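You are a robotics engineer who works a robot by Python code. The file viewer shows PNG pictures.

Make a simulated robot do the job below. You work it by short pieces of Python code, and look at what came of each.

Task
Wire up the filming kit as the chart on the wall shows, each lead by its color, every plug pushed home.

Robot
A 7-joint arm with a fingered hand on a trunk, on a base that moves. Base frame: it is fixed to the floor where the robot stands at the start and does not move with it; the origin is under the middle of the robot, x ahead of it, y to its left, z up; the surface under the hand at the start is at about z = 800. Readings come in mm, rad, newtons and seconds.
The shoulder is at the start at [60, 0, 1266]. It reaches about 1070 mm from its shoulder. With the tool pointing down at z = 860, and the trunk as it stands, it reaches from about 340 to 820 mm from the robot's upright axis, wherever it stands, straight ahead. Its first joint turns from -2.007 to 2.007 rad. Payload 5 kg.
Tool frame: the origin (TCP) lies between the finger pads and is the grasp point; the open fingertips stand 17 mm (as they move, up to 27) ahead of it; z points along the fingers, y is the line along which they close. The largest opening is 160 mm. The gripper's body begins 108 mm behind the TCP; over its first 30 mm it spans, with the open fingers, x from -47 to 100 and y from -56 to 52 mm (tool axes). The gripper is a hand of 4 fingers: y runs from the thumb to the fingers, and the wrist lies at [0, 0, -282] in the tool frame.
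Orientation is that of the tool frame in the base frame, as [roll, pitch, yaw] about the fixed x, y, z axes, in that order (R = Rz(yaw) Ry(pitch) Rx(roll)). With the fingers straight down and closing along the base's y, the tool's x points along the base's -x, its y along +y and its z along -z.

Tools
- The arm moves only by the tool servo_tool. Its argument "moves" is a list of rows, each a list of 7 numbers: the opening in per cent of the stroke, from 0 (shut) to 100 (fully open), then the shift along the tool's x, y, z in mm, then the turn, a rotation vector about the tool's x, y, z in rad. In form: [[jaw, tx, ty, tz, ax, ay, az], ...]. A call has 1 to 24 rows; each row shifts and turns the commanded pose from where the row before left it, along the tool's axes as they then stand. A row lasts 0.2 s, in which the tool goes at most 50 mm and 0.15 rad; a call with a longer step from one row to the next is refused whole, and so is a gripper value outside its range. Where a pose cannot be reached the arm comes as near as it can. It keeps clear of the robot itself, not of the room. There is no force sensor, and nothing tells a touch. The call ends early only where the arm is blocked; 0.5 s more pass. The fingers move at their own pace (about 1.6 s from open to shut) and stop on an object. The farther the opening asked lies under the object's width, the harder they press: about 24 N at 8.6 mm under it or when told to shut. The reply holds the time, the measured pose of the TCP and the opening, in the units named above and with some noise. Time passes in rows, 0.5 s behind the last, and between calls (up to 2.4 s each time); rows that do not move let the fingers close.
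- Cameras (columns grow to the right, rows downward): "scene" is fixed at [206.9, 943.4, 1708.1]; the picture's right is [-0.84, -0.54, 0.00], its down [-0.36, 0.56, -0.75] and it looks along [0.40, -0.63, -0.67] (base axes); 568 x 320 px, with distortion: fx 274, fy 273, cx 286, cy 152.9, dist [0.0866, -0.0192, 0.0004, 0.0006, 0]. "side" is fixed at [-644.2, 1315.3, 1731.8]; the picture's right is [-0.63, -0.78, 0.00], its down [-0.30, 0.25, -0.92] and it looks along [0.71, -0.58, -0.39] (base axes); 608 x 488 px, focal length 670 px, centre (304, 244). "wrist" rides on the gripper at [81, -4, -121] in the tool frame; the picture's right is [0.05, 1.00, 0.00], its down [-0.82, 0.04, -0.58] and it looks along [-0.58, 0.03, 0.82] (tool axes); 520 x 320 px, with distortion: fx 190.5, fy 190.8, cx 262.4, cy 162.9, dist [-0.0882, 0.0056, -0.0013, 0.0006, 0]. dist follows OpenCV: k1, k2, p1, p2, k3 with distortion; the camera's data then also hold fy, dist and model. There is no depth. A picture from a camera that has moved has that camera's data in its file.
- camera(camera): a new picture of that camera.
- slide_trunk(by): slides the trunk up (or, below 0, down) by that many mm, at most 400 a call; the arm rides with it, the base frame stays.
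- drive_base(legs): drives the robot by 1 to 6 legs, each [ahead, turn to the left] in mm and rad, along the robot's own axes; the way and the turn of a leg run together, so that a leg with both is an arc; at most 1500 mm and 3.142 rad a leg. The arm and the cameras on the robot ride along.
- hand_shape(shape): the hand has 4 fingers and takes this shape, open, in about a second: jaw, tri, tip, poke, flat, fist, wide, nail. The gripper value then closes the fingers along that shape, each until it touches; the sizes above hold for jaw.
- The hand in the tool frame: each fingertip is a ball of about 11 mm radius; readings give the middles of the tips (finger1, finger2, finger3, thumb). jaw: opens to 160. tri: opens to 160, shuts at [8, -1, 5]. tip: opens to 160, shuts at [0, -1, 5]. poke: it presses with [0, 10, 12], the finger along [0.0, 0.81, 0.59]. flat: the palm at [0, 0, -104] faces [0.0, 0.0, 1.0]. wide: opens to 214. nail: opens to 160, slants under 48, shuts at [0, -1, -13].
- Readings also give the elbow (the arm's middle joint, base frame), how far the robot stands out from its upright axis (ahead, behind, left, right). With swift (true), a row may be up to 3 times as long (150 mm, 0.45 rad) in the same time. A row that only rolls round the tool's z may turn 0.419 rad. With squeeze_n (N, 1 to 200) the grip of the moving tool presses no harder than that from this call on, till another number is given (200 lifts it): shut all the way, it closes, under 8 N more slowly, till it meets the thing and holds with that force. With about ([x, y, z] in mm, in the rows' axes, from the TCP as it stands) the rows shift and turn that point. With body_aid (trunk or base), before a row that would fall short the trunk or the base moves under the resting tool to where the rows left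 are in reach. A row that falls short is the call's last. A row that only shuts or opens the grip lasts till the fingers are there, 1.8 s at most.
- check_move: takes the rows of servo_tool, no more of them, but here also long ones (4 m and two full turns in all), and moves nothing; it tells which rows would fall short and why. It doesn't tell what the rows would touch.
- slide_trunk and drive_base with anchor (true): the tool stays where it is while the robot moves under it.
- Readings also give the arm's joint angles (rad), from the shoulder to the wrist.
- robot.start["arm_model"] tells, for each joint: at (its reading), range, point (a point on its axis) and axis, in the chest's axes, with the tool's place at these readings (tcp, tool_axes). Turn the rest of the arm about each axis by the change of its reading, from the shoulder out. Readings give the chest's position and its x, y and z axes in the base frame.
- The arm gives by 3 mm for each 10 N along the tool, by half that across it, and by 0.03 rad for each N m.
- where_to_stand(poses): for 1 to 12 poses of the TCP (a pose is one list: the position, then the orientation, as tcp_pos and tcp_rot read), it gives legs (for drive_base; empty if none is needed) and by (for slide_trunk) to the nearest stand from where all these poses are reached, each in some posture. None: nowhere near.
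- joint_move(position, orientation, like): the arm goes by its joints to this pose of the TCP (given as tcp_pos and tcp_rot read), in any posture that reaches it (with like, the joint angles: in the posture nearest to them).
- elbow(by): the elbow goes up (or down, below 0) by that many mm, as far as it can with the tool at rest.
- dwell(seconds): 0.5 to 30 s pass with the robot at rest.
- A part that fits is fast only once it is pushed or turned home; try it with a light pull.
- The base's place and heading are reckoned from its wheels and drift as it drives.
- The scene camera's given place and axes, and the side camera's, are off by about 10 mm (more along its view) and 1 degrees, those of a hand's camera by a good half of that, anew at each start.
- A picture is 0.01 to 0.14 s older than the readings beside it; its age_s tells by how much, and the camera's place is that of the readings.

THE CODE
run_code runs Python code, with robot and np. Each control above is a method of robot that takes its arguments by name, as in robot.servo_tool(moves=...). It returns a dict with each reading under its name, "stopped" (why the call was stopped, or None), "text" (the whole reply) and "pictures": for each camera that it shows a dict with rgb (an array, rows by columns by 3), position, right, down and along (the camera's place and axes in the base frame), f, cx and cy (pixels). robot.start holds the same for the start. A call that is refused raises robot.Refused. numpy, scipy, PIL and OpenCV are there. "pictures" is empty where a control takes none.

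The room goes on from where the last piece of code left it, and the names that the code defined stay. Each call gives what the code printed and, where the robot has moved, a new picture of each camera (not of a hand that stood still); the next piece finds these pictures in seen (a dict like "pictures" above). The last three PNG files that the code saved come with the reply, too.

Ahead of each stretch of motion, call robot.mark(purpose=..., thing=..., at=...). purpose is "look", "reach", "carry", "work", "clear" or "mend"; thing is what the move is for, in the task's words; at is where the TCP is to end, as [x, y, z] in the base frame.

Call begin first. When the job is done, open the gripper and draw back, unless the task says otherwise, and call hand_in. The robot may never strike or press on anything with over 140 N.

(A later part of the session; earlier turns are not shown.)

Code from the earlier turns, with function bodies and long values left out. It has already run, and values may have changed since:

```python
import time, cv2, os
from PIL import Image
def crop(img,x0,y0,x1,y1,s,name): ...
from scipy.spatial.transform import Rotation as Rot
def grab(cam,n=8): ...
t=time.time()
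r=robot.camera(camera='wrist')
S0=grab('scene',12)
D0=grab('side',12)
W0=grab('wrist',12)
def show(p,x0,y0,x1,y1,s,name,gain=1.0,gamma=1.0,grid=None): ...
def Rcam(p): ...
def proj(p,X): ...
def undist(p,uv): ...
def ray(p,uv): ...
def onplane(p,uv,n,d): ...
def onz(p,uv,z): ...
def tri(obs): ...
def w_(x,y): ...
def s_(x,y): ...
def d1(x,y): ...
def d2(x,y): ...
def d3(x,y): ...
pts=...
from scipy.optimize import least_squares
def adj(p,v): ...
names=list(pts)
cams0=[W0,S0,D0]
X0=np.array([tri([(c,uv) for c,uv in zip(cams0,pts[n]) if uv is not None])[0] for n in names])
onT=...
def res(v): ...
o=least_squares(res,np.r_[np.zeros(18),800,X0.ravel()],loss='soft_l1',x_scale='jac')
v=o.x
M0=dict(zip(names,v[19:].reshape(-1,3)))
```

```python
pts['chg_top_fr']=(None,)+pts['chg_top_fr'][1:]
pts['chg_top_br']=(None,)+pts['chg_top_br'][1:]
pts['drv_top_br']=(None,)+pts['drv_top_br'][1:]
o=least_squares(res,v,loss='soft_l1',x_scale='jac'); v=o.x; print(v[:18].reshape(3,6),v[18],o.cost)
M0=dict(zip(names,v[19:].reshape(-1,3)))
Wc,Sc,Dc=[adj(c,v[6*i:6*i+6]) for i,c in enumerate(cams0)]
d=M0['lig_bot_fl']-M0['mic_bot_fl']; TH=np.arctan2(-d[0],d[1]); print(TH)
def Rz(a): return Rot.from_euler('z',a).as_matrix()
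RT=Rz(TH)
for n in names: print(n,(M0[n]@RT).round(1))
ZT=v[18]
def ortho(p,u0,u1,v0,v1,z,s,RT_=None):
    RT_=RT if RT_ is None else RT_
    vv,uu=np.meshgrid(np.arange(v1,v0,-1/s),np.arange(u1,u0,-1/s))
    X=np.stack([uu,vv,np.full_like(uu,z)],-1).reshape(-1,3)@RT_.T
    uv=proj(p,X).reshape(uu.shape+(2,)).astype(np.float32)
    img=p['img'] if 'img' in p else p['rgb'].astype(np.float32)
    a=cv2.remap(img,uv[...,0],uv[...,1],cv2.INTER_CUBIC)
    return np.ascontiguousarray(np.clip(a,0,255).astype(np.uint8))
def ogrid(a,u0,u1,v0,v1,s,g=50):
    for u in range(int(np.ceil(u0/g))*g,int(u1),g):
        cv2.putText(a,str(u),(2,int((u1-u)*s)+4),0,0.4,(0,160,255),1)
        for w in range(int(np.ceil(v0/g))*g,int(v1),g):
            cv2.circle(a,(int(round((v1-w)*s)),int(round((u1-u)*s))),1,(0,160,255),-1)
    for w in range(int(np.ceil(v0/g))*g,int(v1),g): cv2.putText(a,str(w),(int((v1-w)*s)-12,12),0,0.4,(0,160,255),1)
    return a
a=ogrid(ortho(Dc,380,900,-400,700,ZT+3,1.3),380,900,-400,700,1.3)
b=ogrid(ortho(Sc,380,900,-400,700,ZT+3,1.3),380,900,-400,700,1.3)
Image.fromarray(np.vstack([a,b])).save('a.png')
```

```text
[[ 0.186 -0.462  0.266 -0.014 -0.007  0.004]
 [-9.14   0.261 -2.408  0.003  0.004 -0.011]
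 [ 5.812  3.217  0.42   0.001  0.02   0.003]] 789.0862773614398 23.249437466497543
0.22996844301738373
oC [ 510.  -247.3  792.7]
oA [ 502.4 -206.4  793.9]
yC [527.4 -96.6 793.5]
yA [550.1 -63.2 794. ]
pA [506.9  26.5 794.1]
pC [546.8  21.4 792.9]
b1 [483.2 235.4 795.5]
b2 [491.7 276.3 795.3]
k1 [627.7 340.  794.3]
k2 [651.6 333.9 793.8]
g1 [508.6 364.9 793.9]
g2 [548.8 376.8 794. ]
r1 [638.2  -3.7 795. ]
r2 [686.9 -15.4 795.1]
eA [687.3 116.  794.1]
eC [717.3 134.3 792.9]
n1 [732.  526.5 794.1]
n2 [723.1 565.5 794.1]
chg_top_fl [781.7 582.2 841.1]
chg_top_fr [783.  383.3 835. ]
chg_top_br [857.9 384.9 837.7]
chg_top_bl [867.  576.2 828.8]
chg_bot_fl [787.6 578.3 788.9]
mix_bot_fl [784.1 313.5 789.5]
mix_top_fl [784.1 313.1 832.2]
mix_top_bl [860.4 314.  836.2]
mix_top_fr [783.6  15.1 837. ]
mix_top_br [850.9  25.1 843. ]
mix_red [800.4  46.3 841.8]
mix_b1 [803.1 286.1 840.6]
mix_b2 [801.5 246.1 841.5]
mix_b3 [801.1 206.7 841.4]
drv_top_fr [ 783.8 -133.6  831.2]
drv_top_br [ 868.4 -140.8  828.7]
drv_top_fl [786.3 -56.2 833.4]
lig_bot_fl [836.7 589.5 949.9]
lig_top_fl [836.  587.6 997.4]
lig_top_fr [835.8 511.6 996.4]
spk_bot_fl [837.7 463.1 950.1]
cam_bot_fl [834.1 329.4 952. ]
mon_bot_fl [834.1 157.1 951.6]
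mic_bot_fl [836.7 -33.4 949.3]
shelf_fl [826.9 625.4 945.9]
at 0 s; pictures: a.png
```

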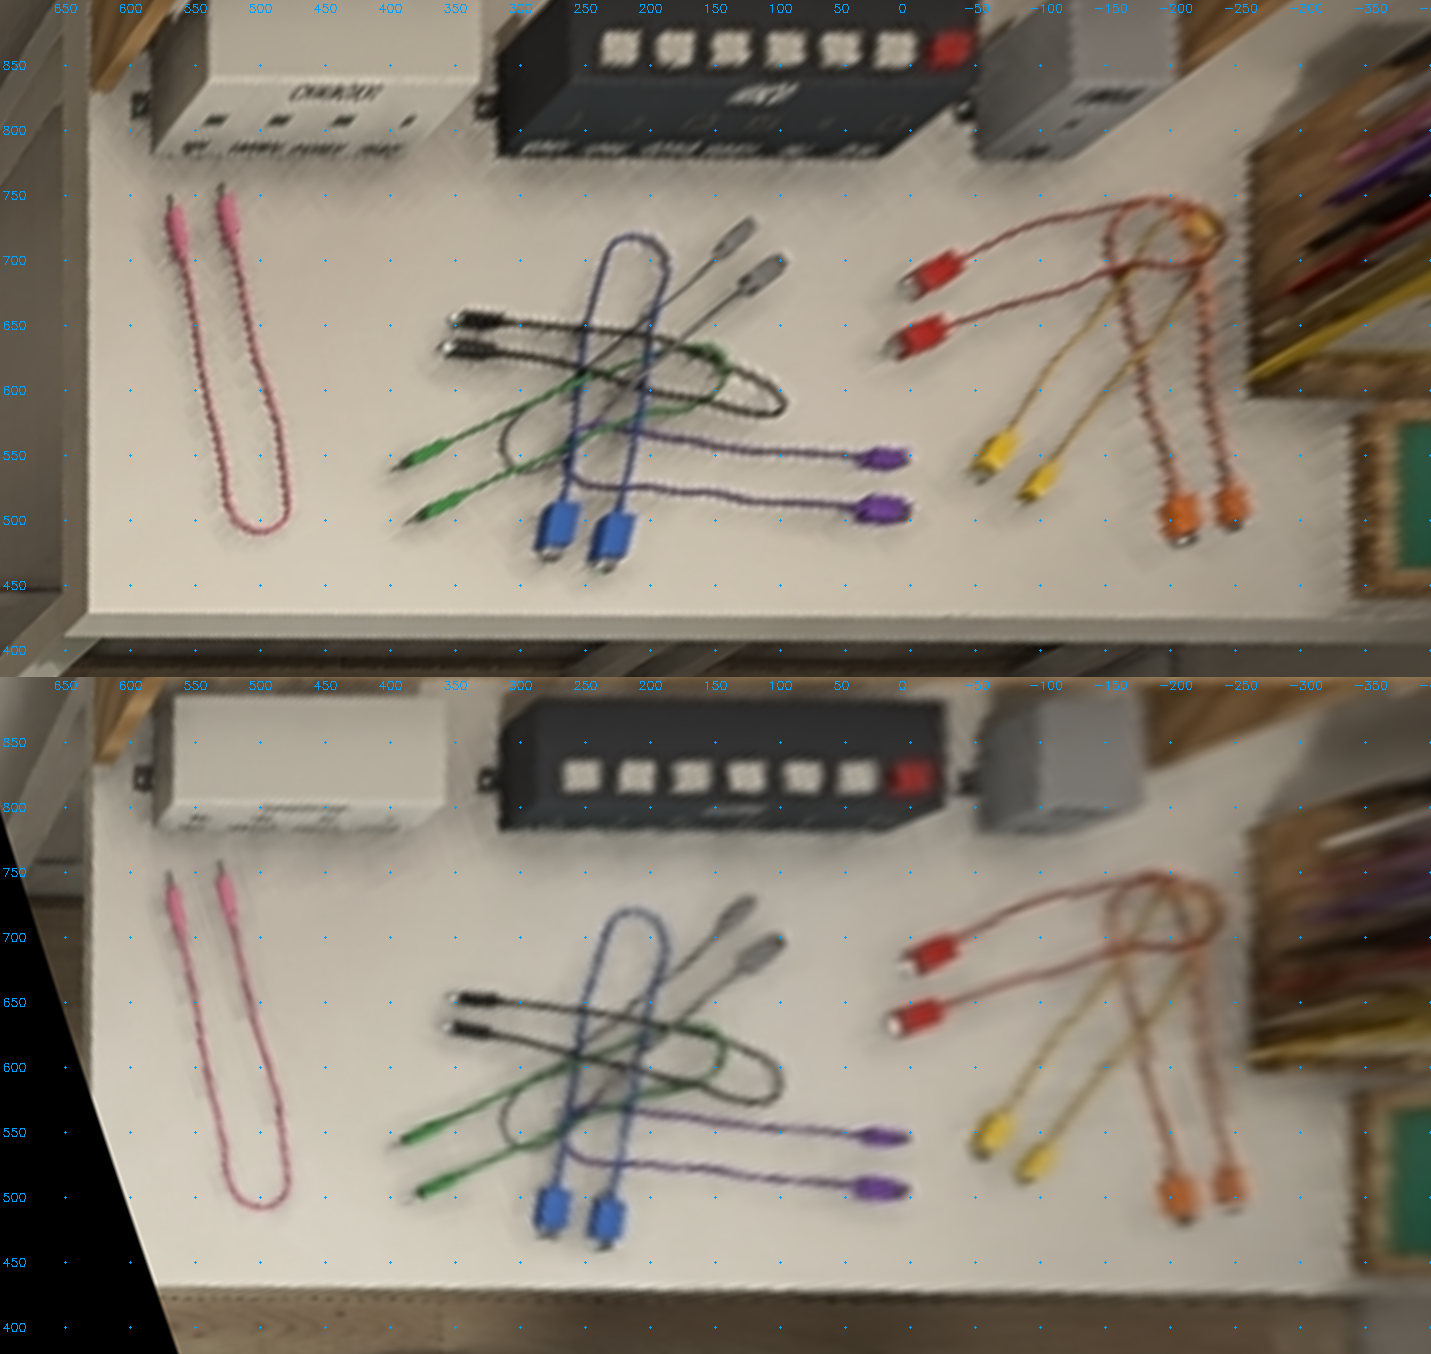

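```python
AM=robot.start['arm_model']; Q0=np.array(AM['at']); AX=np.array(AM['axis']); AX/=np.linalg.norm(AX,axis=1,keepdims=True); PT=np.array(AM['point']); RNG=np.array(AM['range'])
def fk(q,full=False):
    R=np.eye(3); t=np.zeros(3); J=[]
    for i in range(7):
        J.append((R@PT[i]+t,R@AX[i]))
        Ri=Rot.from_rotvec(AX[i]*(q[i]-Q0[i])).as_matrix()
        t=t+R@(PT[i]-Ri@PT[i]); R=R@Ri
    p=R@np.array(AM['tcp'])+t; Rt=R@np.array(AM['tool_axes']).T
    return (p,Rt,J) if full else (p,Rt)
def ik(p,Rt,q,it=60):
    q=q.copy()
    for _ in range(it):
        pp,RR,J=fk(q,True)
        e=np.r_[(p-pp)/300,Rot.from_matrix(Rt@RR.T).as_rotvec()]
        if np.linalg.norm(e)<1e-4: break
        Jm=np.array([np.r_[np.cross(a,pp-o)/300,a] for o,a in J]).T
        dq=Jm.T@np.linalg.solve(Jm@Jm.T+1e-3*np.eye(6),e); dq*=min(1,0.3/np.abs(dq).max())
        q=np.clip(q+dq,RNG[:,0],RNG[:,1])
    return q,np.linalg.norm(e)
RD=np.diag([-1.,1,-1])
def Ry(a): return Rot.from_euler('y',a).as_matrix()
def Rx(a): return Rot.from_euler('x',a).as_matrix()
def Rtool(yaw,tilt): return Rz(yaw)@Ry(-tilt)@RD   # plug points along yaw; fingers lean forward by tilt
print(Rtool(0,0.4)[:,2])
for i in range(7): print(i,AX[i]@AX[min(i+1,6)])
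print(fk(np.zeros(7),True))
plg={'b':(483,235,172),'k':(640,337,85),'g':(528,370,115),'e':(700,125,-52),'p':(527,24,-92),'r':(660,-10,110),'y':(540,-80,147),'o':(505,-230,188),'n':(728,545,8)}
for bu,bv in [(100,220),(130,220),(160,220)]:
  for tilt in [0,0.35]:
    print('stand',bu,bv,'tilt',tilt)
    sh=np.array([bu,bv,1266.])
    qs,e=ik(np.array([765,190,815])-sh,Rtool(0,tilt),Q0)
    for n,P_ in [('chL',(775,555,815)),('drv',(775,-95,815)),('lig',(825,550,975)),('mic',(825,-70,975)),('mix',(775,190,815))]:
        q,e=ik(np.array(P_)-sh,Rtool(0,tilt),qs); print('  ',n,q.round(2),round(e,3))
    for n,(u_,v_,a) in plg.items():
        a=np.radians(a); a=a-2*np.pi if a>0.6 else a
        q=qs
        for s in np.linspace(0,1,12): q,e=ik(np.array([765,190,815])*(1-s)+s*np.array([u_,v_,800])-sh,Rtool(a*s,tilt),q)
        print('  ',n,round(np.degrees(a)),q.round(2),round(e,3))
```

```text
[ 0.389  0.    -0.921]
0 0.0
1 -5.911957376723148e-05
2 -3.071921791823751e-05
3 -7.202949305196854e-05
4 0.5000856841861447
5 0.5001201435178597
6 1.0
(array([  59.956,   -0.134, 1061.895]), array([[-0., -1.,  0.],
       [ 1., -0., -0.],
       [ 0.,  0.,  1.]]), [(array([ 59.9,   0. , -99.9]), array([ 0.,  0., -1.])), (array([59.9,  0. ,  0.1]), array([-0.,  1.,  0.])), (array([ 59.927,  -0.053, 116.155]), array([-0., -0.,  1.])), (array([ 99.48 ,  -0.093, 386.999]), array([-0.,  1.,  0.])), (array([ 59.986,  -0.014, 512.827]), array([ 0., -0.,  1.])), (array([ 59.963,  -0.123, 780.095]), array([-0.   ,  0.866,  0.5  ])), (array([ 59.97 ,  -0.121, 850.095]), array([ 0., -0.,  1.]))])
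stand 100 220 tilt 0
   chL [-0.62  1.31 -0.23  1.01  0.04  0.99 -1.48] 0.0
   drv [ 0.4   1.28 -0.13  1.07 -0.08  0.94 -2.38] 0.0
   lig [-0.57  1.16 -0.26  0.86 -0.12  1.35 -1.6 ] 0.0
   mic [ 0.33  1.1  -0.17  0.98 -0.18  1.27 -2.42] 0.0
   mix [-0.05  1.12 -0.14  1.44  0.05  0.7  -1.96] 0.0
   b -188 [-0.36  0.93 -0.29  2.35  1.97  0.31 -0.25] 0.0
   k -275 [-1.02  1.38 -0.95  1.87  1.26  1.08  2.16] 0.0
   g -245 [-1.07  1.14 -0.7   2.16  1.44  0.73  1.6 ] 0.0
   e -52 [-0.05  1.07 -0.28  1.68  0.43  0.54 -1.41] 0.0
   p -92 [ 0.34  0.93 -0.16  2.1   0.82  0.2  -1.31] 0.0
   r -250 [-0.27  1.4  -0.95  1.68  1.14  1.1   1.18] 0.0
   y -213 [ 0.02  1.21 -0.75  1.9   1.18  0.82  0.25] 0.0
   o -172 [ 0.4   1.24 -0.69  1.62  0.9   0.86 -0.46] 0.0
   n 8 [-0.63  1.23 -0.18  1.24  0.05  0.81 -1.56] 0.0
stand 100 220 tilt 0.35
   chL [-0.93  1.24 -0.53  1.41  0.66  0.43 -1.57] 0.0
   drv [ 0.69  1.15  0.21  1.46 -0.01  0.3  -2.34] 0.0
   lig [-0.9   1.03 -0.62  1.35  0.38  0.72 -1.56] 0.0
   mic [ 0.54  0.89  0.1   1.44  0.02  0.59 -2.35] 0.0
   mix [ 0.08  1.02  0.03  1.78  0.35 -0.01 -1.99] 0.0
   b -188 [-0.91  1.45 -0.96  2.07  1.05  1.39  0.28] 0.0
   k -275 [-1.01  1.7  -1.17  1.92  1.48  1.84  1.63] 0.0
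   g -245 [-1.14  1.56 -1.04  2.09  1.35  1.75  1.14] 0.0
   e -52 [-0.31  1.07 -0.4   1.89  0.93  0.06 -1.48] 0.0
   p -92 [-0.03  0.99 -0.29  2.17  1.27 -0.13 -1.3 ] 0.0
   r -250 [-0.14  1.68 -1.21  1.37  1.    1.88  0.93] 0.0
   y -213 [-0.08  1.6  -1.12  1.54  0.83  1.61  0.28] 0.0
   o -172 [ 0.14  1.59 -1.1   1.38  0.74  1.31 -0.26] 0.0
   n 8 [-0.83  1.14 -0.32  1.6   0.64  0.18 -1.69] 0.0
stand 130 220 tilt 0
   chL [-0.65  1.24 -0.23  1.16  0.09  0.89 -1.46] 0.0
   drv [ 0.43  1.21 -0.11  1.21 -0.06  0.84 -2.38] 0.0
   lig [-0.61  1.07 -0.26  1.04 -0.08  1.24 -1.57] 0.0
   mic [ 0.34  1.01 -0.16  1.15 -0.15  1.17 -2.41] 0.0
   mix [-0.05  1.07 -0.14  1.56  0.08  0.61 -1.95] 0.0
   b -188 [-0.35  0.93 -0.27  2.43  2.23  0.34 -0.52] 0.0
   k -275 [-1.04  1.32 -0.9   1.96  1.3   1.01  2.12] 0.0
   g -245 [-1.02  1.06 -0.6   2.23  1.54  0.6   1.54] 0.0
   e -52 [-0.03  1.03 -0.25  1.79  0.47  0.46 -1.44] 0.0
   p -92 [ 0.45  0.91 -0.08  2.18  0.85  0.09 -1.35] 0.0
   r -250 [-0.26  1.36 -0.92  1.77  1.18  1.05  1.11] 0.0
   y -213 [ 0.07  1.17 -0.71  1.97  1.23  0.76  0.16] 0.0
   o -172 [ 0.44  1.21 -0.67  1.68  0.93  0.81 -0.53] 0.0
   n 8 [-0.66  1.18 -0.18  1.37  0.09  0.72 -1.54] 0.0
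stand 130 220 tilt 0.35
   chL [-0.99  1.21 -0.56  1.52  0.8   0.38 -1.66] 0.0
   drv [ 0.75  1.11  0.24  1.56 -0.05  0.23 -2.31] 0.0
   lig [-0.98  0.99 -0.66  1.47  0.46  0.67 -1.59] 0.0
   mic [ 0.6   0.84  0.15  1.55  0.    0.53 -2.34] 0.0
   mix [ 0.12  0.99  0.07  1.88  0.36 -0.09 -1.99] 0.0
   b -188 [-0.93  1.42 -0.93  2.16  1.1   1.34  0.25] 0.0
   k -275 [-1.06  1.69 -1.14  2.01  1.49  1.85  1.58] 0.0
   g -245 [-1.18  1.54 -1.    2.17  1.38  1.74  1.1 ] 0.0
   e -52 [-0.21  1.02 -0.28  1.98  1.01 -0.08 -1.55] 0.0
   p -92 [ 0.19  0.95 -0.09  2.25  1.21 -0.34 -1.23] 0.0
   r -250 [-0.16  1.67 -1.2   1.48  1.01  1.87  0.86] 0.0
   y -213 [-0.09  1.59 -1.11  1.63  0.86  1.58  0.22] 0.0
   o -172 [ 0.13  1.58 -1.09  1.47  0.78  1.26 -0.32] 0.0
   n 8 [-0.86  1.11 -0.3   1.69  0.75  0.12 -1.75] 0.0
stand 160 220 tilt 0
   chL [-0.69  1.19 -0.24  1.29  0.13  0.81 -1.45] 0.0
   drv [ 0.45  1.16 -0.1   1.34 -0.05  0.76 -2.38] 0.0
   lig [-0.65  1.   -0.27  1.2  -0.04  1.15 -1.54] 0.0
   mic [ 0.35  0.94 -0.15  1.29 -0.14  1.08 -2.4 ] 0.0
   mix [-0.04  1.03 -0.13  1.67  0.11  0.53 -1.95] 0.0
   b -188 [ 0.61  1.08  0.56  2.5   1.16 -0.7   0.68] 0.0
   k -275 [-1.04  1.26 -0.84  2.05  1.35  0.92  2.09] 0.0
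   g -245 [-0.91  0.98 -0.43  2.3   1.72  0.43  1.41] 0.0
   e -52 [ 0.    1.   -0.22  1.88  0.52  0.38 -1.47] 0.0
   p -92 [ 0.58  0.9   0.01  2.25  0.84 -0.01 -1.38] 0.0
   r -250 [-0.25  1.32 -0.88  1.86  1.22  0.99  1.04] 0.0
   y -213 [ 0.14  1.12 -0.66  2.04  1.28  0.69  0.07] 0.0
   o -172 [ 0.49  1.18 -0.65  1.74  0.95  0.76 -0.6 ] 0.0
   n 8 [-0.7   1.13 -0.18  1.47  0.14  0.65 -1.52] 0.0
stand 160 220 tilt 0.35
   chL [-1.06  1.19 -0.57  1.61  0.93  0.35 -1.74] 0.0
   drv [ 0.81  1.08  0.27  1.65 -0.09  0.17 -2.28] 0.0
   lig [-1.06  0.96 -0.71  1.57  0.55  0.64 -1.63] 0.0
   mic [ 0.66  0.79  0.19  1.66 -0.01  0.47 -2.33] 0.0
   mix [ 0.16  0.96  0.11  1.97  0.38 -0.17 -1.98] 0.0
   b -188 [ 0.18  0.96  0.18  2.24  2.86 -0.37 -1.01] 0.0
   k -275 [-1.1   1.67 -1.1   2.09  1.51  1.84  1.53] 0.0
   g -245 [-1.2   1.5  -0.96  2.25  1.42  1.69  1.07] 0.0
   e -52 [-0.08  0.98 -0.13  2.07  1.05 -0.24 -1.58] 0.0
   p -92 [ 0.34  0.95  0.03  2.32  1.14 -0.49 -1.16] 0.0
   r -250 [-0.18  1.66 -1.18  1.58  1.01  1.85  0.79] 0.0
   y -213 [-0.08  1.56 -1.08  1.71  0.88  1.52  0.18] 0.0
   o -172 [ 0.14  1.56 -1.07  1.55  0.82  1.2  -0.38] 0.0
   n 8 [-0.87  1.07 -0.27  1.77  0.9   0.05 -1.85] 0.0
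at 0 s; pictures: none, as the robot has not moved
```

```python
LOG=[]
def brief(r):
    print('t',r.get('clock'),'pos',r['tcp_pos'],'rot',r['tcp_rot'],'w',r['gripper_width'],'q',np.round(r['joint angles'],2),'stop',r['stopped'])
tgt=RT@np.array([90,200,0]); d=tgt[:2]-np.array([-2.3,-1.4]); h=np.arctan2(d[1],d[0])
robot.mark(purpose='reach',thing='leads of the filming kit',at=[562,227,1057])
r=robot.drive_base(legs=[[0,float(h-0.003)],[float(np.linalg.norm(d)),0],[0,float(TH-h)]])
print(r['text']); LAST=r
```

```text
clock: 7.8
tcp_pos: [560.7, 240.5, 1057.4]
tcp_rot: [3.139, 0.001, -2.894]
gripper_width: 160.0
shape: jaw
fingertips: [[30.3, 89.5, 5.6], [0.3, 90.4, 5.8], [-31.2, 89.2, 5.6], [0.8, -91.5, 3.9]]
joint angles: [0.044, 0.38, -0.218, 2.058, -0.093, 0.833, -2.129]
elbow: [272.9, 260.9, 1610.1]
trunk travel left (down, up): [-875.0, 115.0]
robot x, y, heading: [39.8, 218.1, 0.248]
stands out: [576.0, 302.0, 345.0, 345.0]
chest position: [39.0, 219.2, 1266.1]
chest axes: [[0.9695, 0.2449, -0.0001], [-0.2449, 0.9695, 0.0001], [0.0001, -0.0001, 1.0]]
at 8 s; pictures: scene, wrist, side
```

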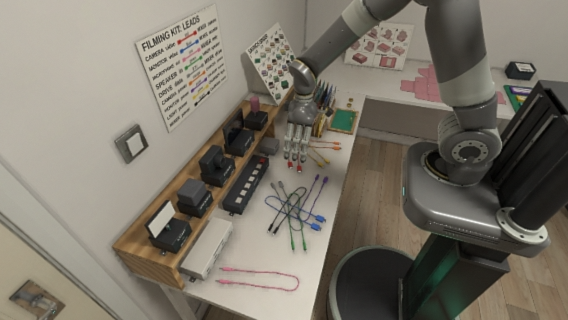

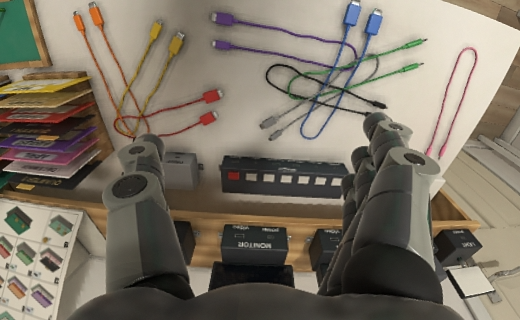

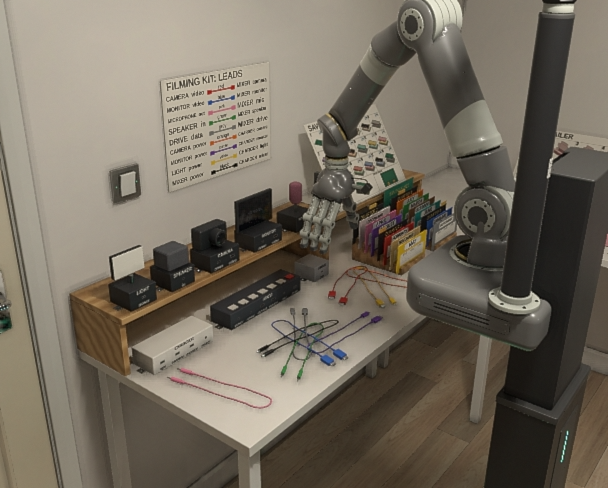

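```python
def wgrab(n=6):
    p=grab('wrist',n); p.pop('all'); p['tcp']=np.array(LAST['tcp_pos'],float); p['R']=Rot.from_euler('xyz',LAST['tcp_rot']).as_matrix(); p['q']=np.array(LAST['joint angles']); p['tips']=np.array(LAST['fingertips']); return p
W1=wgrab(8)
for p,rr in [(W0,robot.start),(W1,LAST)]:
    R=Rot.from_euler('xyz',rr['tcp_rot']).as_matrix(); print((p['position']-rr['tcp_pos'])@R, Rcam(p)@R)
show(W1,200,0,440,150,6,'a.png',grid=20)
show(W1,60,0,240,150,7,'b.png',grid=20)
show(W1,150,140,360,270,7,'c.png',gamma=0.7,grid=20)
```

```text
[  79.697   -4.275 -121.703] [[ 0.051  0.999  0.001]
 [-0.816  0.042 -0.576]
 [-0.575  0.029  0.817]]
[  79.08    -4.933 -122.392] [[ 0.051  0.999  0.001]
 [-0.816  0.042 -0.576]
 [-0.576  0.029  0.817]]
at 8 s; pictures: a.png, b.png, c.png
```

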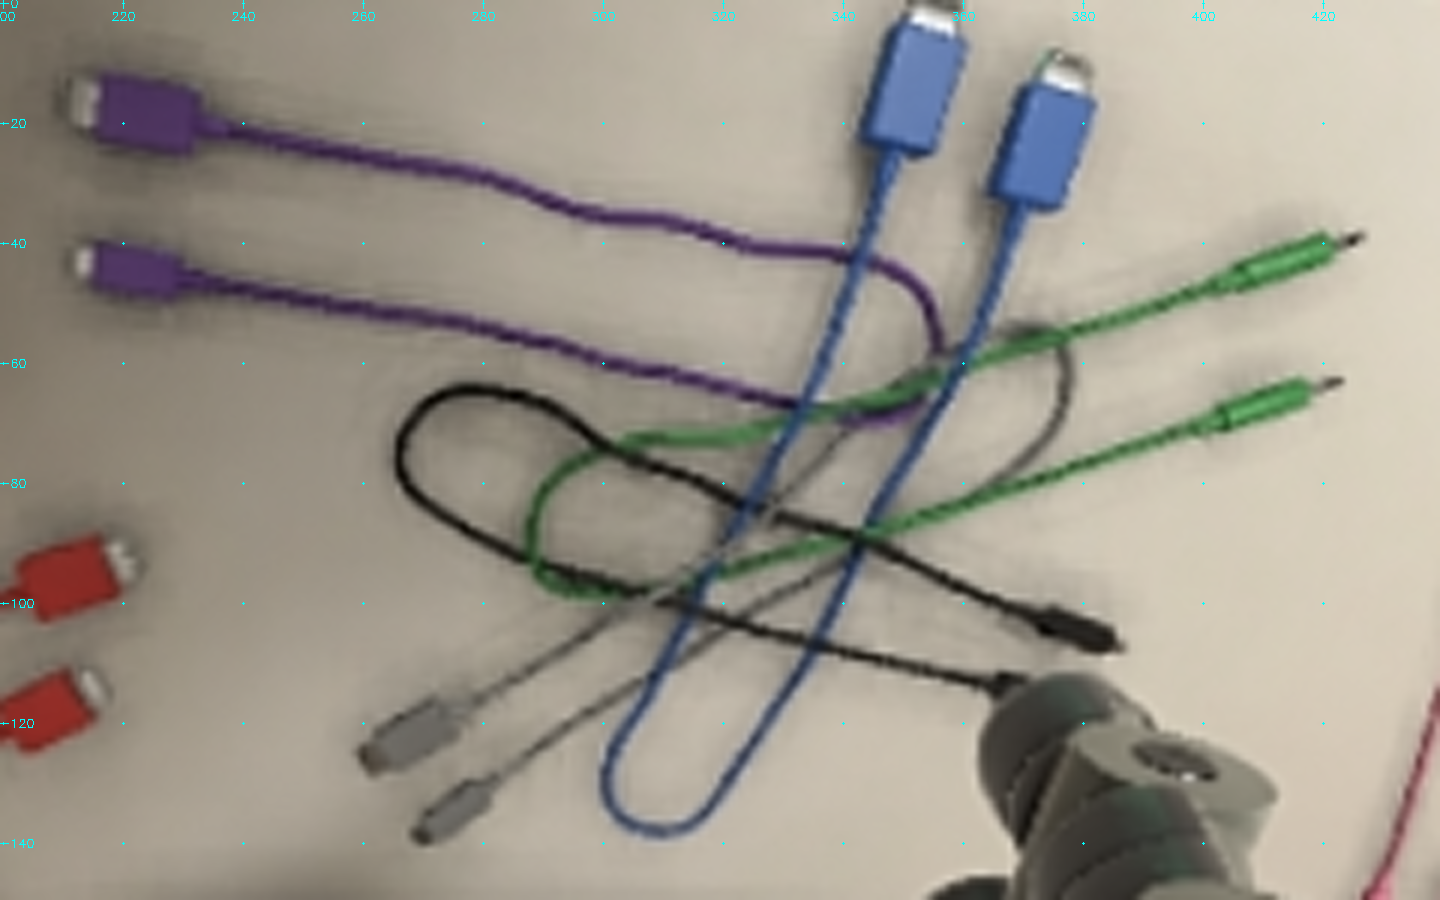

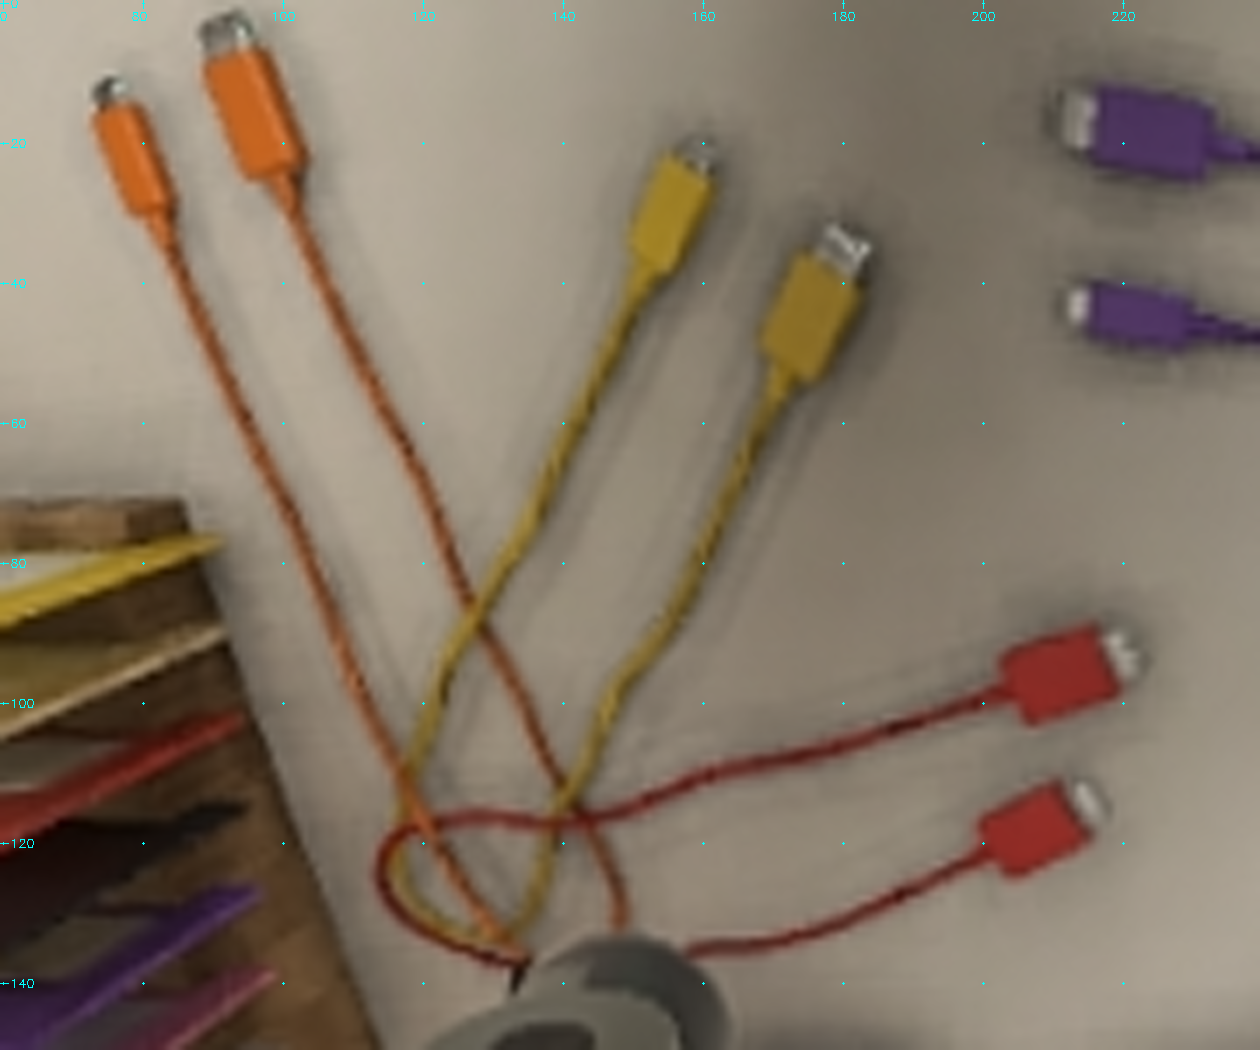

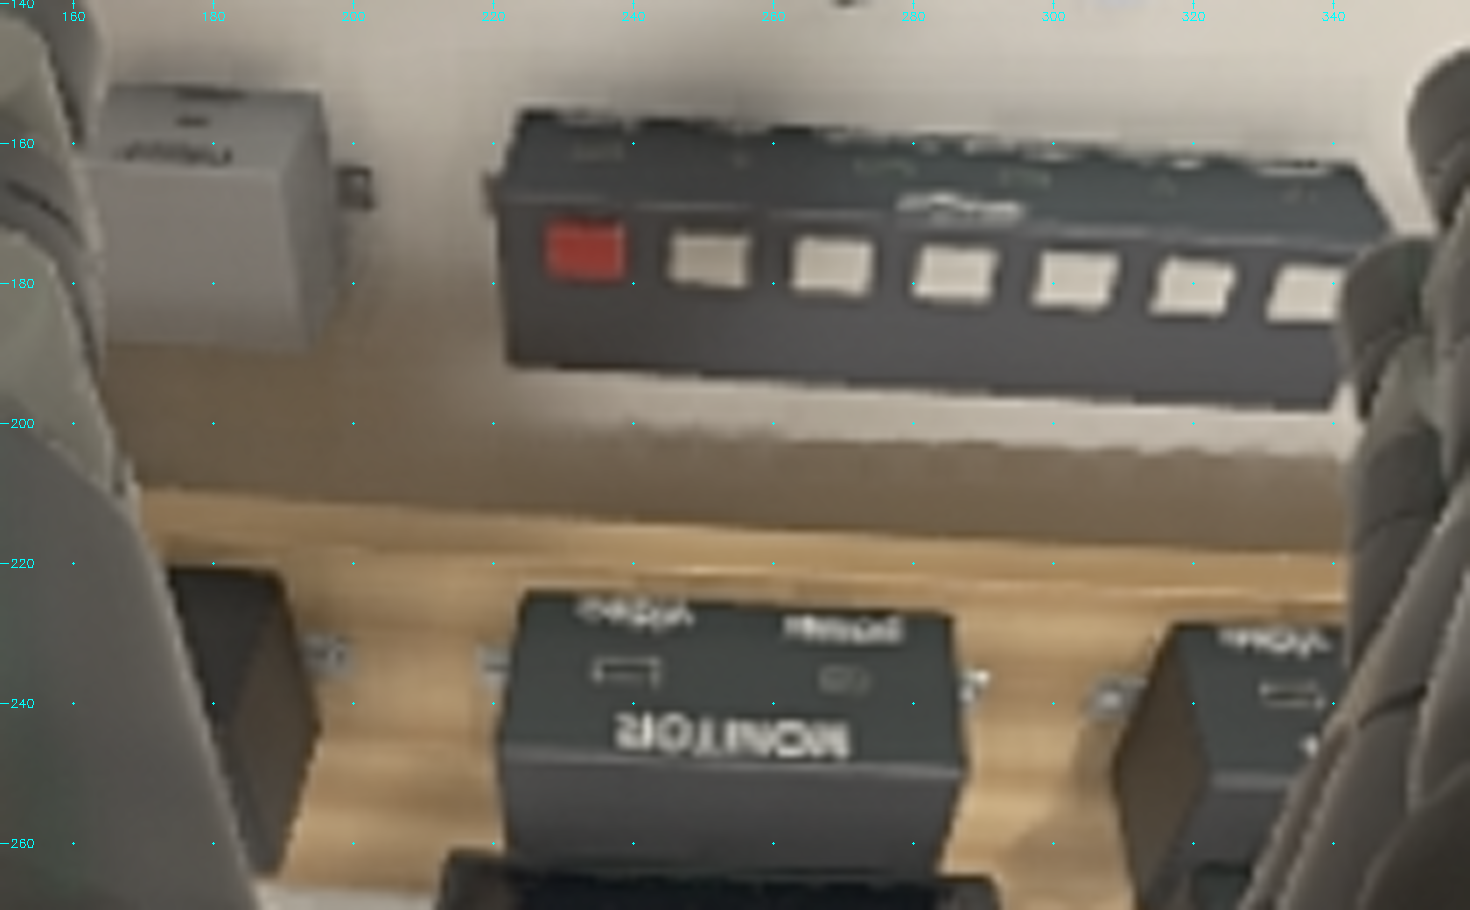

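```python
robot.mark(purpose='reach',thing='gray lead, big plug',at=(RT@np.array([687,116,805])).round().tolist())
r=robot.hand_shape(shape='nail'); print(r['text']); LAST=r
```

```text
clock: 8.7
tcp_pos: [561.8, 241.1, 1059.4]
tcp_rot: [3.141, 0.001, -2.894]
gripper_width: 160.0
shape: nail
fingertips: [[29.7, 118.1, -9.1], [0.3, 90.4, 5.8], [-29.7, 117.9, -8.8], [-0.2, -93.0, 4.0]]
joint angles: [0.042, 0.38, -0.22, 2.058, -0.094, 0.833, -2.128]
elbow: [272.9, 260.9, 1610.1]
trunk travel left (down, up): [-875.0, 115.0]
robot x, y, heading: [39.9, 218.1, 0.25]
stands out: [576.0, 302.0, 345.0, 345.0]
chest position: [38.9, 219.4, 1266.1]
chest axes: [[0.9692, 0.2462, -0.0001], [-0.2462, 0.9692, 0.0], [0.0001, 0.0, 1.0]]
at 9 s; pictures: scene, wrist, side
```

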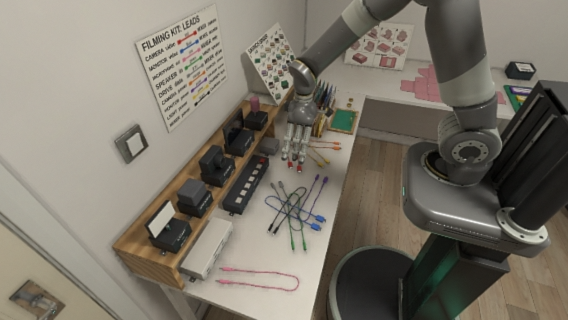

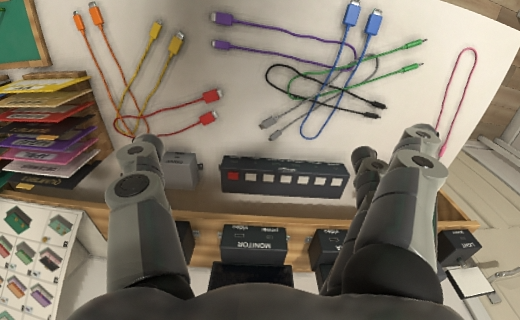

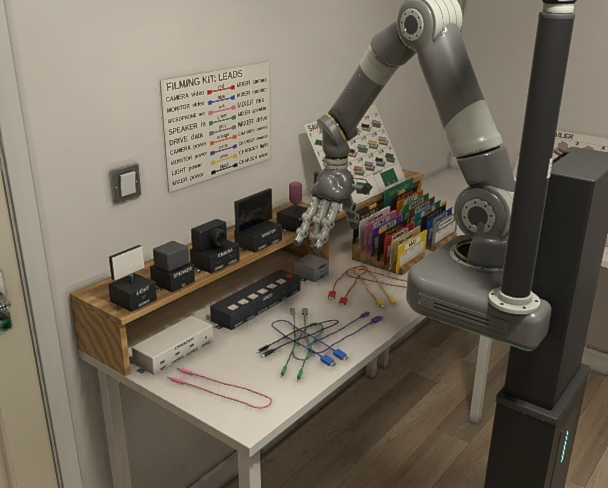

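```python
p=seen['wrist']; print(p['position'],W1['position'],Rcam(p),Rcam(W1))
print(p['position'].dtype, repr(p['position'][0]), repr(p['right'][0]))
TH=0.230; RT=Rz(TH)
def meas(r): return np.array(r['tcp_pos'],float)@RT, RT.T@Rot.from_euler('xyz',r['tcp_rot']).as_matrix()
def RG(yaw,tilt=0,roll=0): return Rz(np.radians(yaw))@Rx(np.radians(roll))@Ry(-np.radians(tilt))@RD
CP=np.array([561.4,240.9,1058.0])@RT; CR=RG(np.degrees(0.2476-TH)); JAW=100.
print(CP,meas(LAST))
def rows_from(poses,P=None,R=None):
    P=CP if P is None else P; R=CR if R is None else R; rows=[]
    for p_,R_,j in poses:
        rows.append([float(j)]+[float(x) for x in R.T@(p_-P)]+[float(x) for x in Rot.from_matrix(R.T@R_).as_rotvec()]); P,R=p_,R_
    return rows
from scipy.interpolate import PchipInterpolator
def path(wps,vmax=35,wmax=0.13,start=None,minrows=1):
    # wps: [u,v,z,yaw,tilt,roll,jaw]; smooth curve through them, eased at both ends
    W=np.array([CW if start is None else start]+[list(w) for w in wps],float)
    def L(a): return np.maximum(np.linalg.norm(a[:,:3],axis=1)/vmax,np.radians(np.linalg.norm(a[:,3:6],axis=1))/wmax)
    s=np.r_[0,np.cumsum(np.maximum(L(np.diff(W,axis=0)),0.3))]
    f=PchipInterpolator(s,W) if len(W)>2 else (lambda t: W[0]+np.outer(t/s[-1],W[1]-W[0]))
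    tt=np.linspace(0,s[-1],400); D=f(tt); c=np.r_[0,np.cumsum(L(np.diff(D,axis=0))+1e-9)]
    n=max(minrows,int(np.ceil(c[-1]+(1.0 if c[-1]>1.5 else 0))))
    w=np.ones(n)
    if n>=3: w[0]=w[-1]=0.5
    k=np.cumsum(w)/w.sum()*c[-1]
    return [x for x in f(np.interp(k,c,tt))]
def wp2pose(w): return (np.array(w[:3],float),RG(*w[3:6]),float(np.clip(w[6],0,100)))
CW=np.r_[CP,np.degrees(0.2476-TH),0,0,100.]
def check(ws,start=None):
    P,R=(CP,CR)
    poses=[wp2pose(w) for w in ws]
    if len(poses)>24: poses=[poses[int(i)] for i in np.linspace(0,len(poses)-1,24).round()]
    return robot.check_move(moves=rows_from(poses))['text']
ws=path([[660,130,880,-38,25,3,20]]); print(len(ws)); print(check(ws))
ws=path([[660,130,880,-38,25,3,20],[683,121,810,-38,25,3,20],[700,80,850,-10,25,3,20],[760,40,830,0,25,3,20],[760,-95,830,0,25,3,20],[700,-70,990,0,25,3,20],[815,-70,990,0,25,3,20],[700,550,990,0,25,3,20],[815,550,990,0,25,3,20]]); print(check(ws))
```

```text
[ 483.6  218.2 1179.8] [ 485.2  216.  1179.7] [[-0.297  0.955 -0.   ]
 [ 0.779  0.243  0.577]
 [ 0.551  0.172 -0.817]] [[-0.294  0.956  0.002]
 [ 0.781  0.239  0.577]
 [ 0.551  0.171 -0.817]]
float64 np.float64(483.6) np.float64(-0.2974)
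[ 601.536  106.57  1058.   ] (array([ 601.971,  106.673, 1059.4  ]), array([[-1.   , -0.018,  0.001],
       [-0.018,  1.   ,  0.001],
       [-0.001,  0.001, -1.   ]]))
8
every row is in reach
fingertips at the last pose, as now bent (base frame): [[634.0, 397.0, 882.0], [653.0, 358.0, 879.0], [683.0, 373.0, 907.0], [575.0, 192.0, 871.0]]
every row is in reach
fingertips at the last pose, as now bent (base frame): [[611.0, 829.0, 992.0], [650.0, 809.0, 990.0], [664.0, 840.0, 1017.0], [691.0, 631.0, 982.0]]
at 9 s; pictures: scene, wrist, side
```

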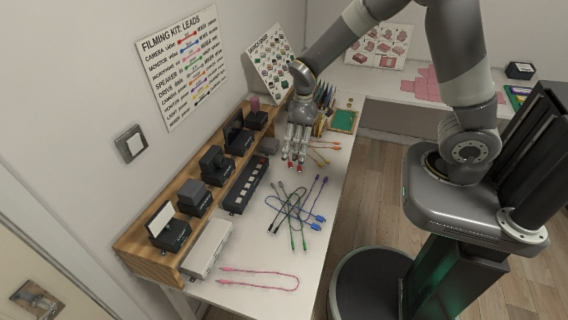

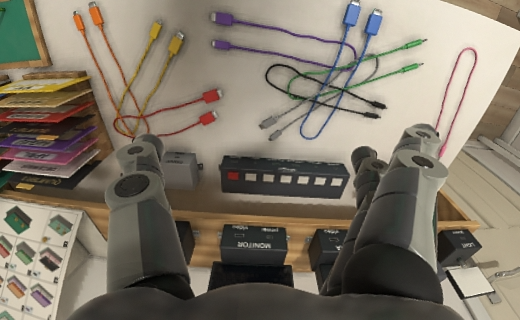

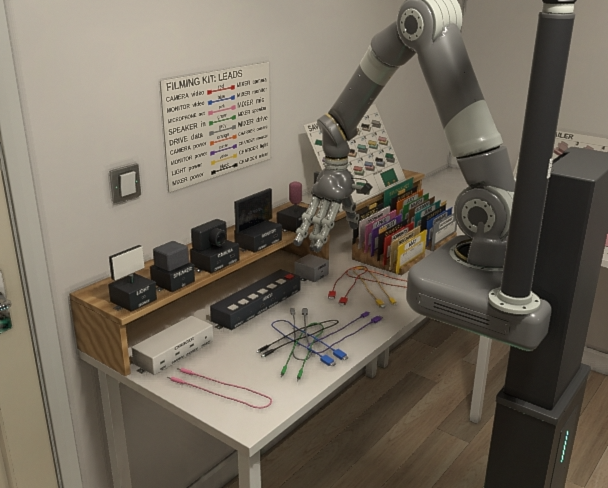

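```python
def run(ws,squeeze=None,quiet=False,swift=False):
    global CP,CR,CW,LAST
    out=None
    nch=int(np.ceil(len(ws)/24)); idx=np.array_split(np.arange(len(ws)),nch)
    for ii in idx:
        ch=[ws[i] for i in ii]; poses=[wp2pose(w) for w in ch]
        kw={}
        if squeeze is not None: kw['squeeze_n']=squeeze
        if swift: kw['swift']=True
        r=robot.servo_tool(moves=rows_from(poses),**kw); LAST=r
        CP,CR=poses[-1][0],poses[-1][1]; CW=np.array(ch[-1],float)
        mp,mR=meas(r); er=Rot.from_matrix(mR@CR.T).as_rotvec()
        LOG.append((CW.copy(),mp,mR,r['fingertips'],r['gripper_width'],r['joint angles']))
        if not quiet: print('t',r['clock'],'cmd',CW.round(1),'err',(mp-CP).round(1),np.degrees(er).round(2),'w',r['gripper_width'],'q',np.round(r['joint angles'],2),'tips',r['fingertips'][1],r['fingertips'][3])
        if r['stopped'] or np.linalg.norm(mp-CP)>10:
            print('STOP',r['text']); raise RuntimeError('stopped')
    return r
def go(*wps,squeeze=None,**kw): return run(path(list(wps),**kw),squeeze)
def mark(purpose,thing,at): robot.mark(purpose=purpose,thing=thing,at=[float(x) for x in (RT@np.array(at[:3],float)).round()])
mark('reach','gray lead, big plug',[683,121,810])
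LAST=robot.hand_shape(shape='tip'); print(LAST['fingertips'])
r=go([660,130,880,-38,25,3,20]); print(r['text'])
```

```text
[[29.9, 123.0, -13.0], [0.3, 90.4, 5.8], [-30.7, 123.2, -14.0], [-0.2, -93.0, 4.0]]
t 11.7 cmd [660. 130. 880. -38.  25.   3.  20.] err [-1.7 -1.9 -1.2] [ 0.09  0.12 -0.29] w 55.3 q [-0.08  0.78 -0.14  2.18  0.67 -0.26 -1.42] tips [-0.3, 28.8, 5.9] [1.0, -48.7, 4.6]
clock: 11.7
tcp_pos: [611.8, 274.8, 878.8]
tcp_rot: [3.084, 0.433, 2.679]
gripper_width: 55.3
shape: tip
fingertips: [[30.6, 121.0, -12.0], [-0.3, 28.8, 5.9], [-30.6, 121.8, -12.2], [1.0, -48.7, 4.6]]
joint angles: [-0.08, 0.784, -0.143, 2.183, 0.668, -0.265, -1.421]
elbow: [384.1, 326.9, 1513.8]
joints allow a turn about the tool's z of: [5.236, -4.363]
trunk travel left (down, up): [-875.0, 115.0]
robot x, y, heading: [39.8, 218.1, 0.248]
stands out: [679.0, 302.0, 345.0, 345.0]
chest position: [39.4, 220.1, 1266.4]
chest axes: [[0.9692, 0.2461, -0.0001], [-0.2461, 0.9692, -0.0005], [0.0, 0.0005, 1.0]]
at 12 s; pictures: scene, wrist, side
```

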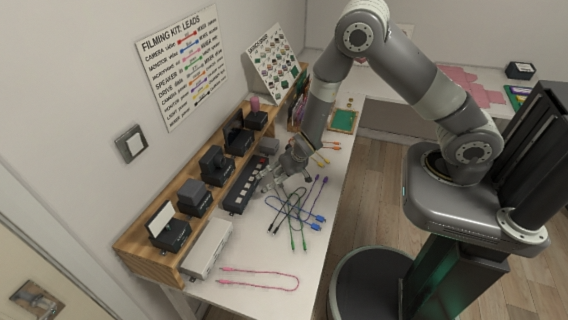

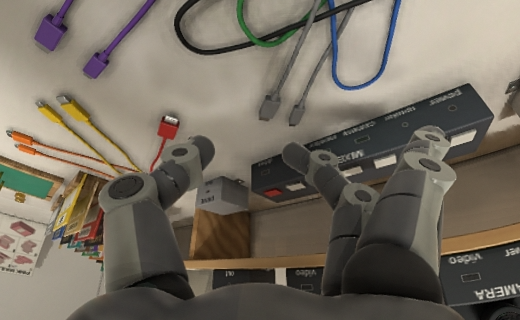

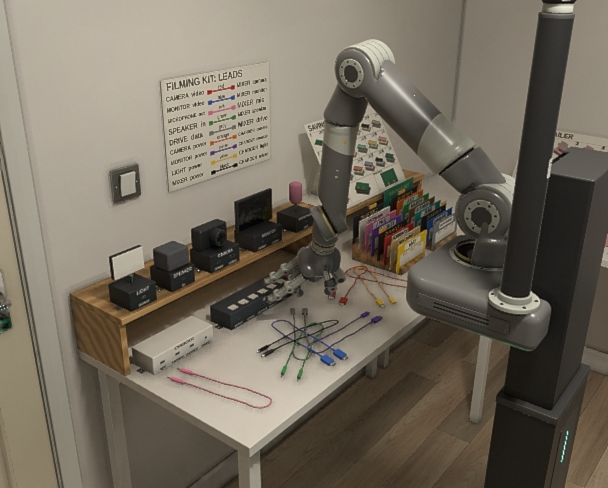

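```python
def wgrab(n=6):
    p=grab('wrist',n); p.pop('all')
    for k in ['position','right','down','along']: p[k]=p[k]@RT     # desk frame
    p['tcp'],p['R']=meas(LAST); p['CP']=CP.copy(); p['CR']=CR.copy(); p['CW']=CW.copy(); p['q']=np.array(LAST['joint angles']); p['tips']=np.array(LAST['fingertips']); return p
VIEW={}
def vw(p,x0,y0,x1,y1,s,name='a.png',gain=1.0,gamma=1.0,lines=(),dots=(),flip=True,grid=None):
    # enlarged crop, turned upright; px(name,X,Y) maps back to picture pixels
    img=p['img'] if 'img' in p else p['rgb']; H,Wd=img.shape[:2]
    x0,y0,x1,y1=int(max(0,x0)),int(max(0,y0)),int(min(Wd,x1)),int(min(H,y1))
    a=np.clip(img[y0:y1,x0:x1].astype(np.float32)*gain/255,0,1)**gamma*255
    a=cv2.resize(a.astype(np.float32),None,fx=s,fy=s,interpolation=cv2.INTER_CUBIC)
    a=np.clip(a,0,255).astype(np.uint8)
    if flip: a=a[::-1,::-1]
    a=np.ascontiguousarray(a); h,w=a.shape[:2]
    def T(uv):
        uv=np.atleast_2d(uv); X=(uv[:,0]-x0+0.5)*s-0.5; Y=(uv[:,1]-y0+0.5)*s-0.5
        if flip: X=w-1-X; Y=h-1-Y
        return np.clip(np.stack([X,Y],1),-5000,5000)
    for L,c in lines: cv2.polylines(a,[(T(L)*16).astype(np.int32)],False,c,1,cv2.LINE_AA,4)
    for D,c in dots:
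        for q in T(D): cv2.circle(a,(int(q[0]*16),int(q[1]*16)),32,c,-1,cv2.LINE_AA,4)
    if name: VIEW[name[0]]=(x0,y0,s,w,h,flip); Image.fromarray(a).save(name)
    return a
def px(name,X,Y):
    x0,y0,s,w,h,flip=VIEW[name[0]]
    if flip: X=w-1-X; Y=h-1-Y
    return np.array([x0+(X+0.5)/s-0.5,y0+(Y+0.5)/s-0.5])
W2=wgrab(8)
print((W2['position']-CP)@CR,(W2['position']-W2['tcp'])@W2['R'], Rcam(W2)@CR)
vw(W2,140,60,520,240,4,'a.png',gamma=0.8);
vw(W2,245,80,325,140,12,'b.png');
```

```text
[  80.504   -4.978 -122.241] [  80.219   -3.038 -122.95 ] [[ 0.049  0.999 -0.001]
 [-0.818  0.04  -0.574]
 [-0.574  0.029  0.819]]
at 12 s; pictures: a.png, b.png
```

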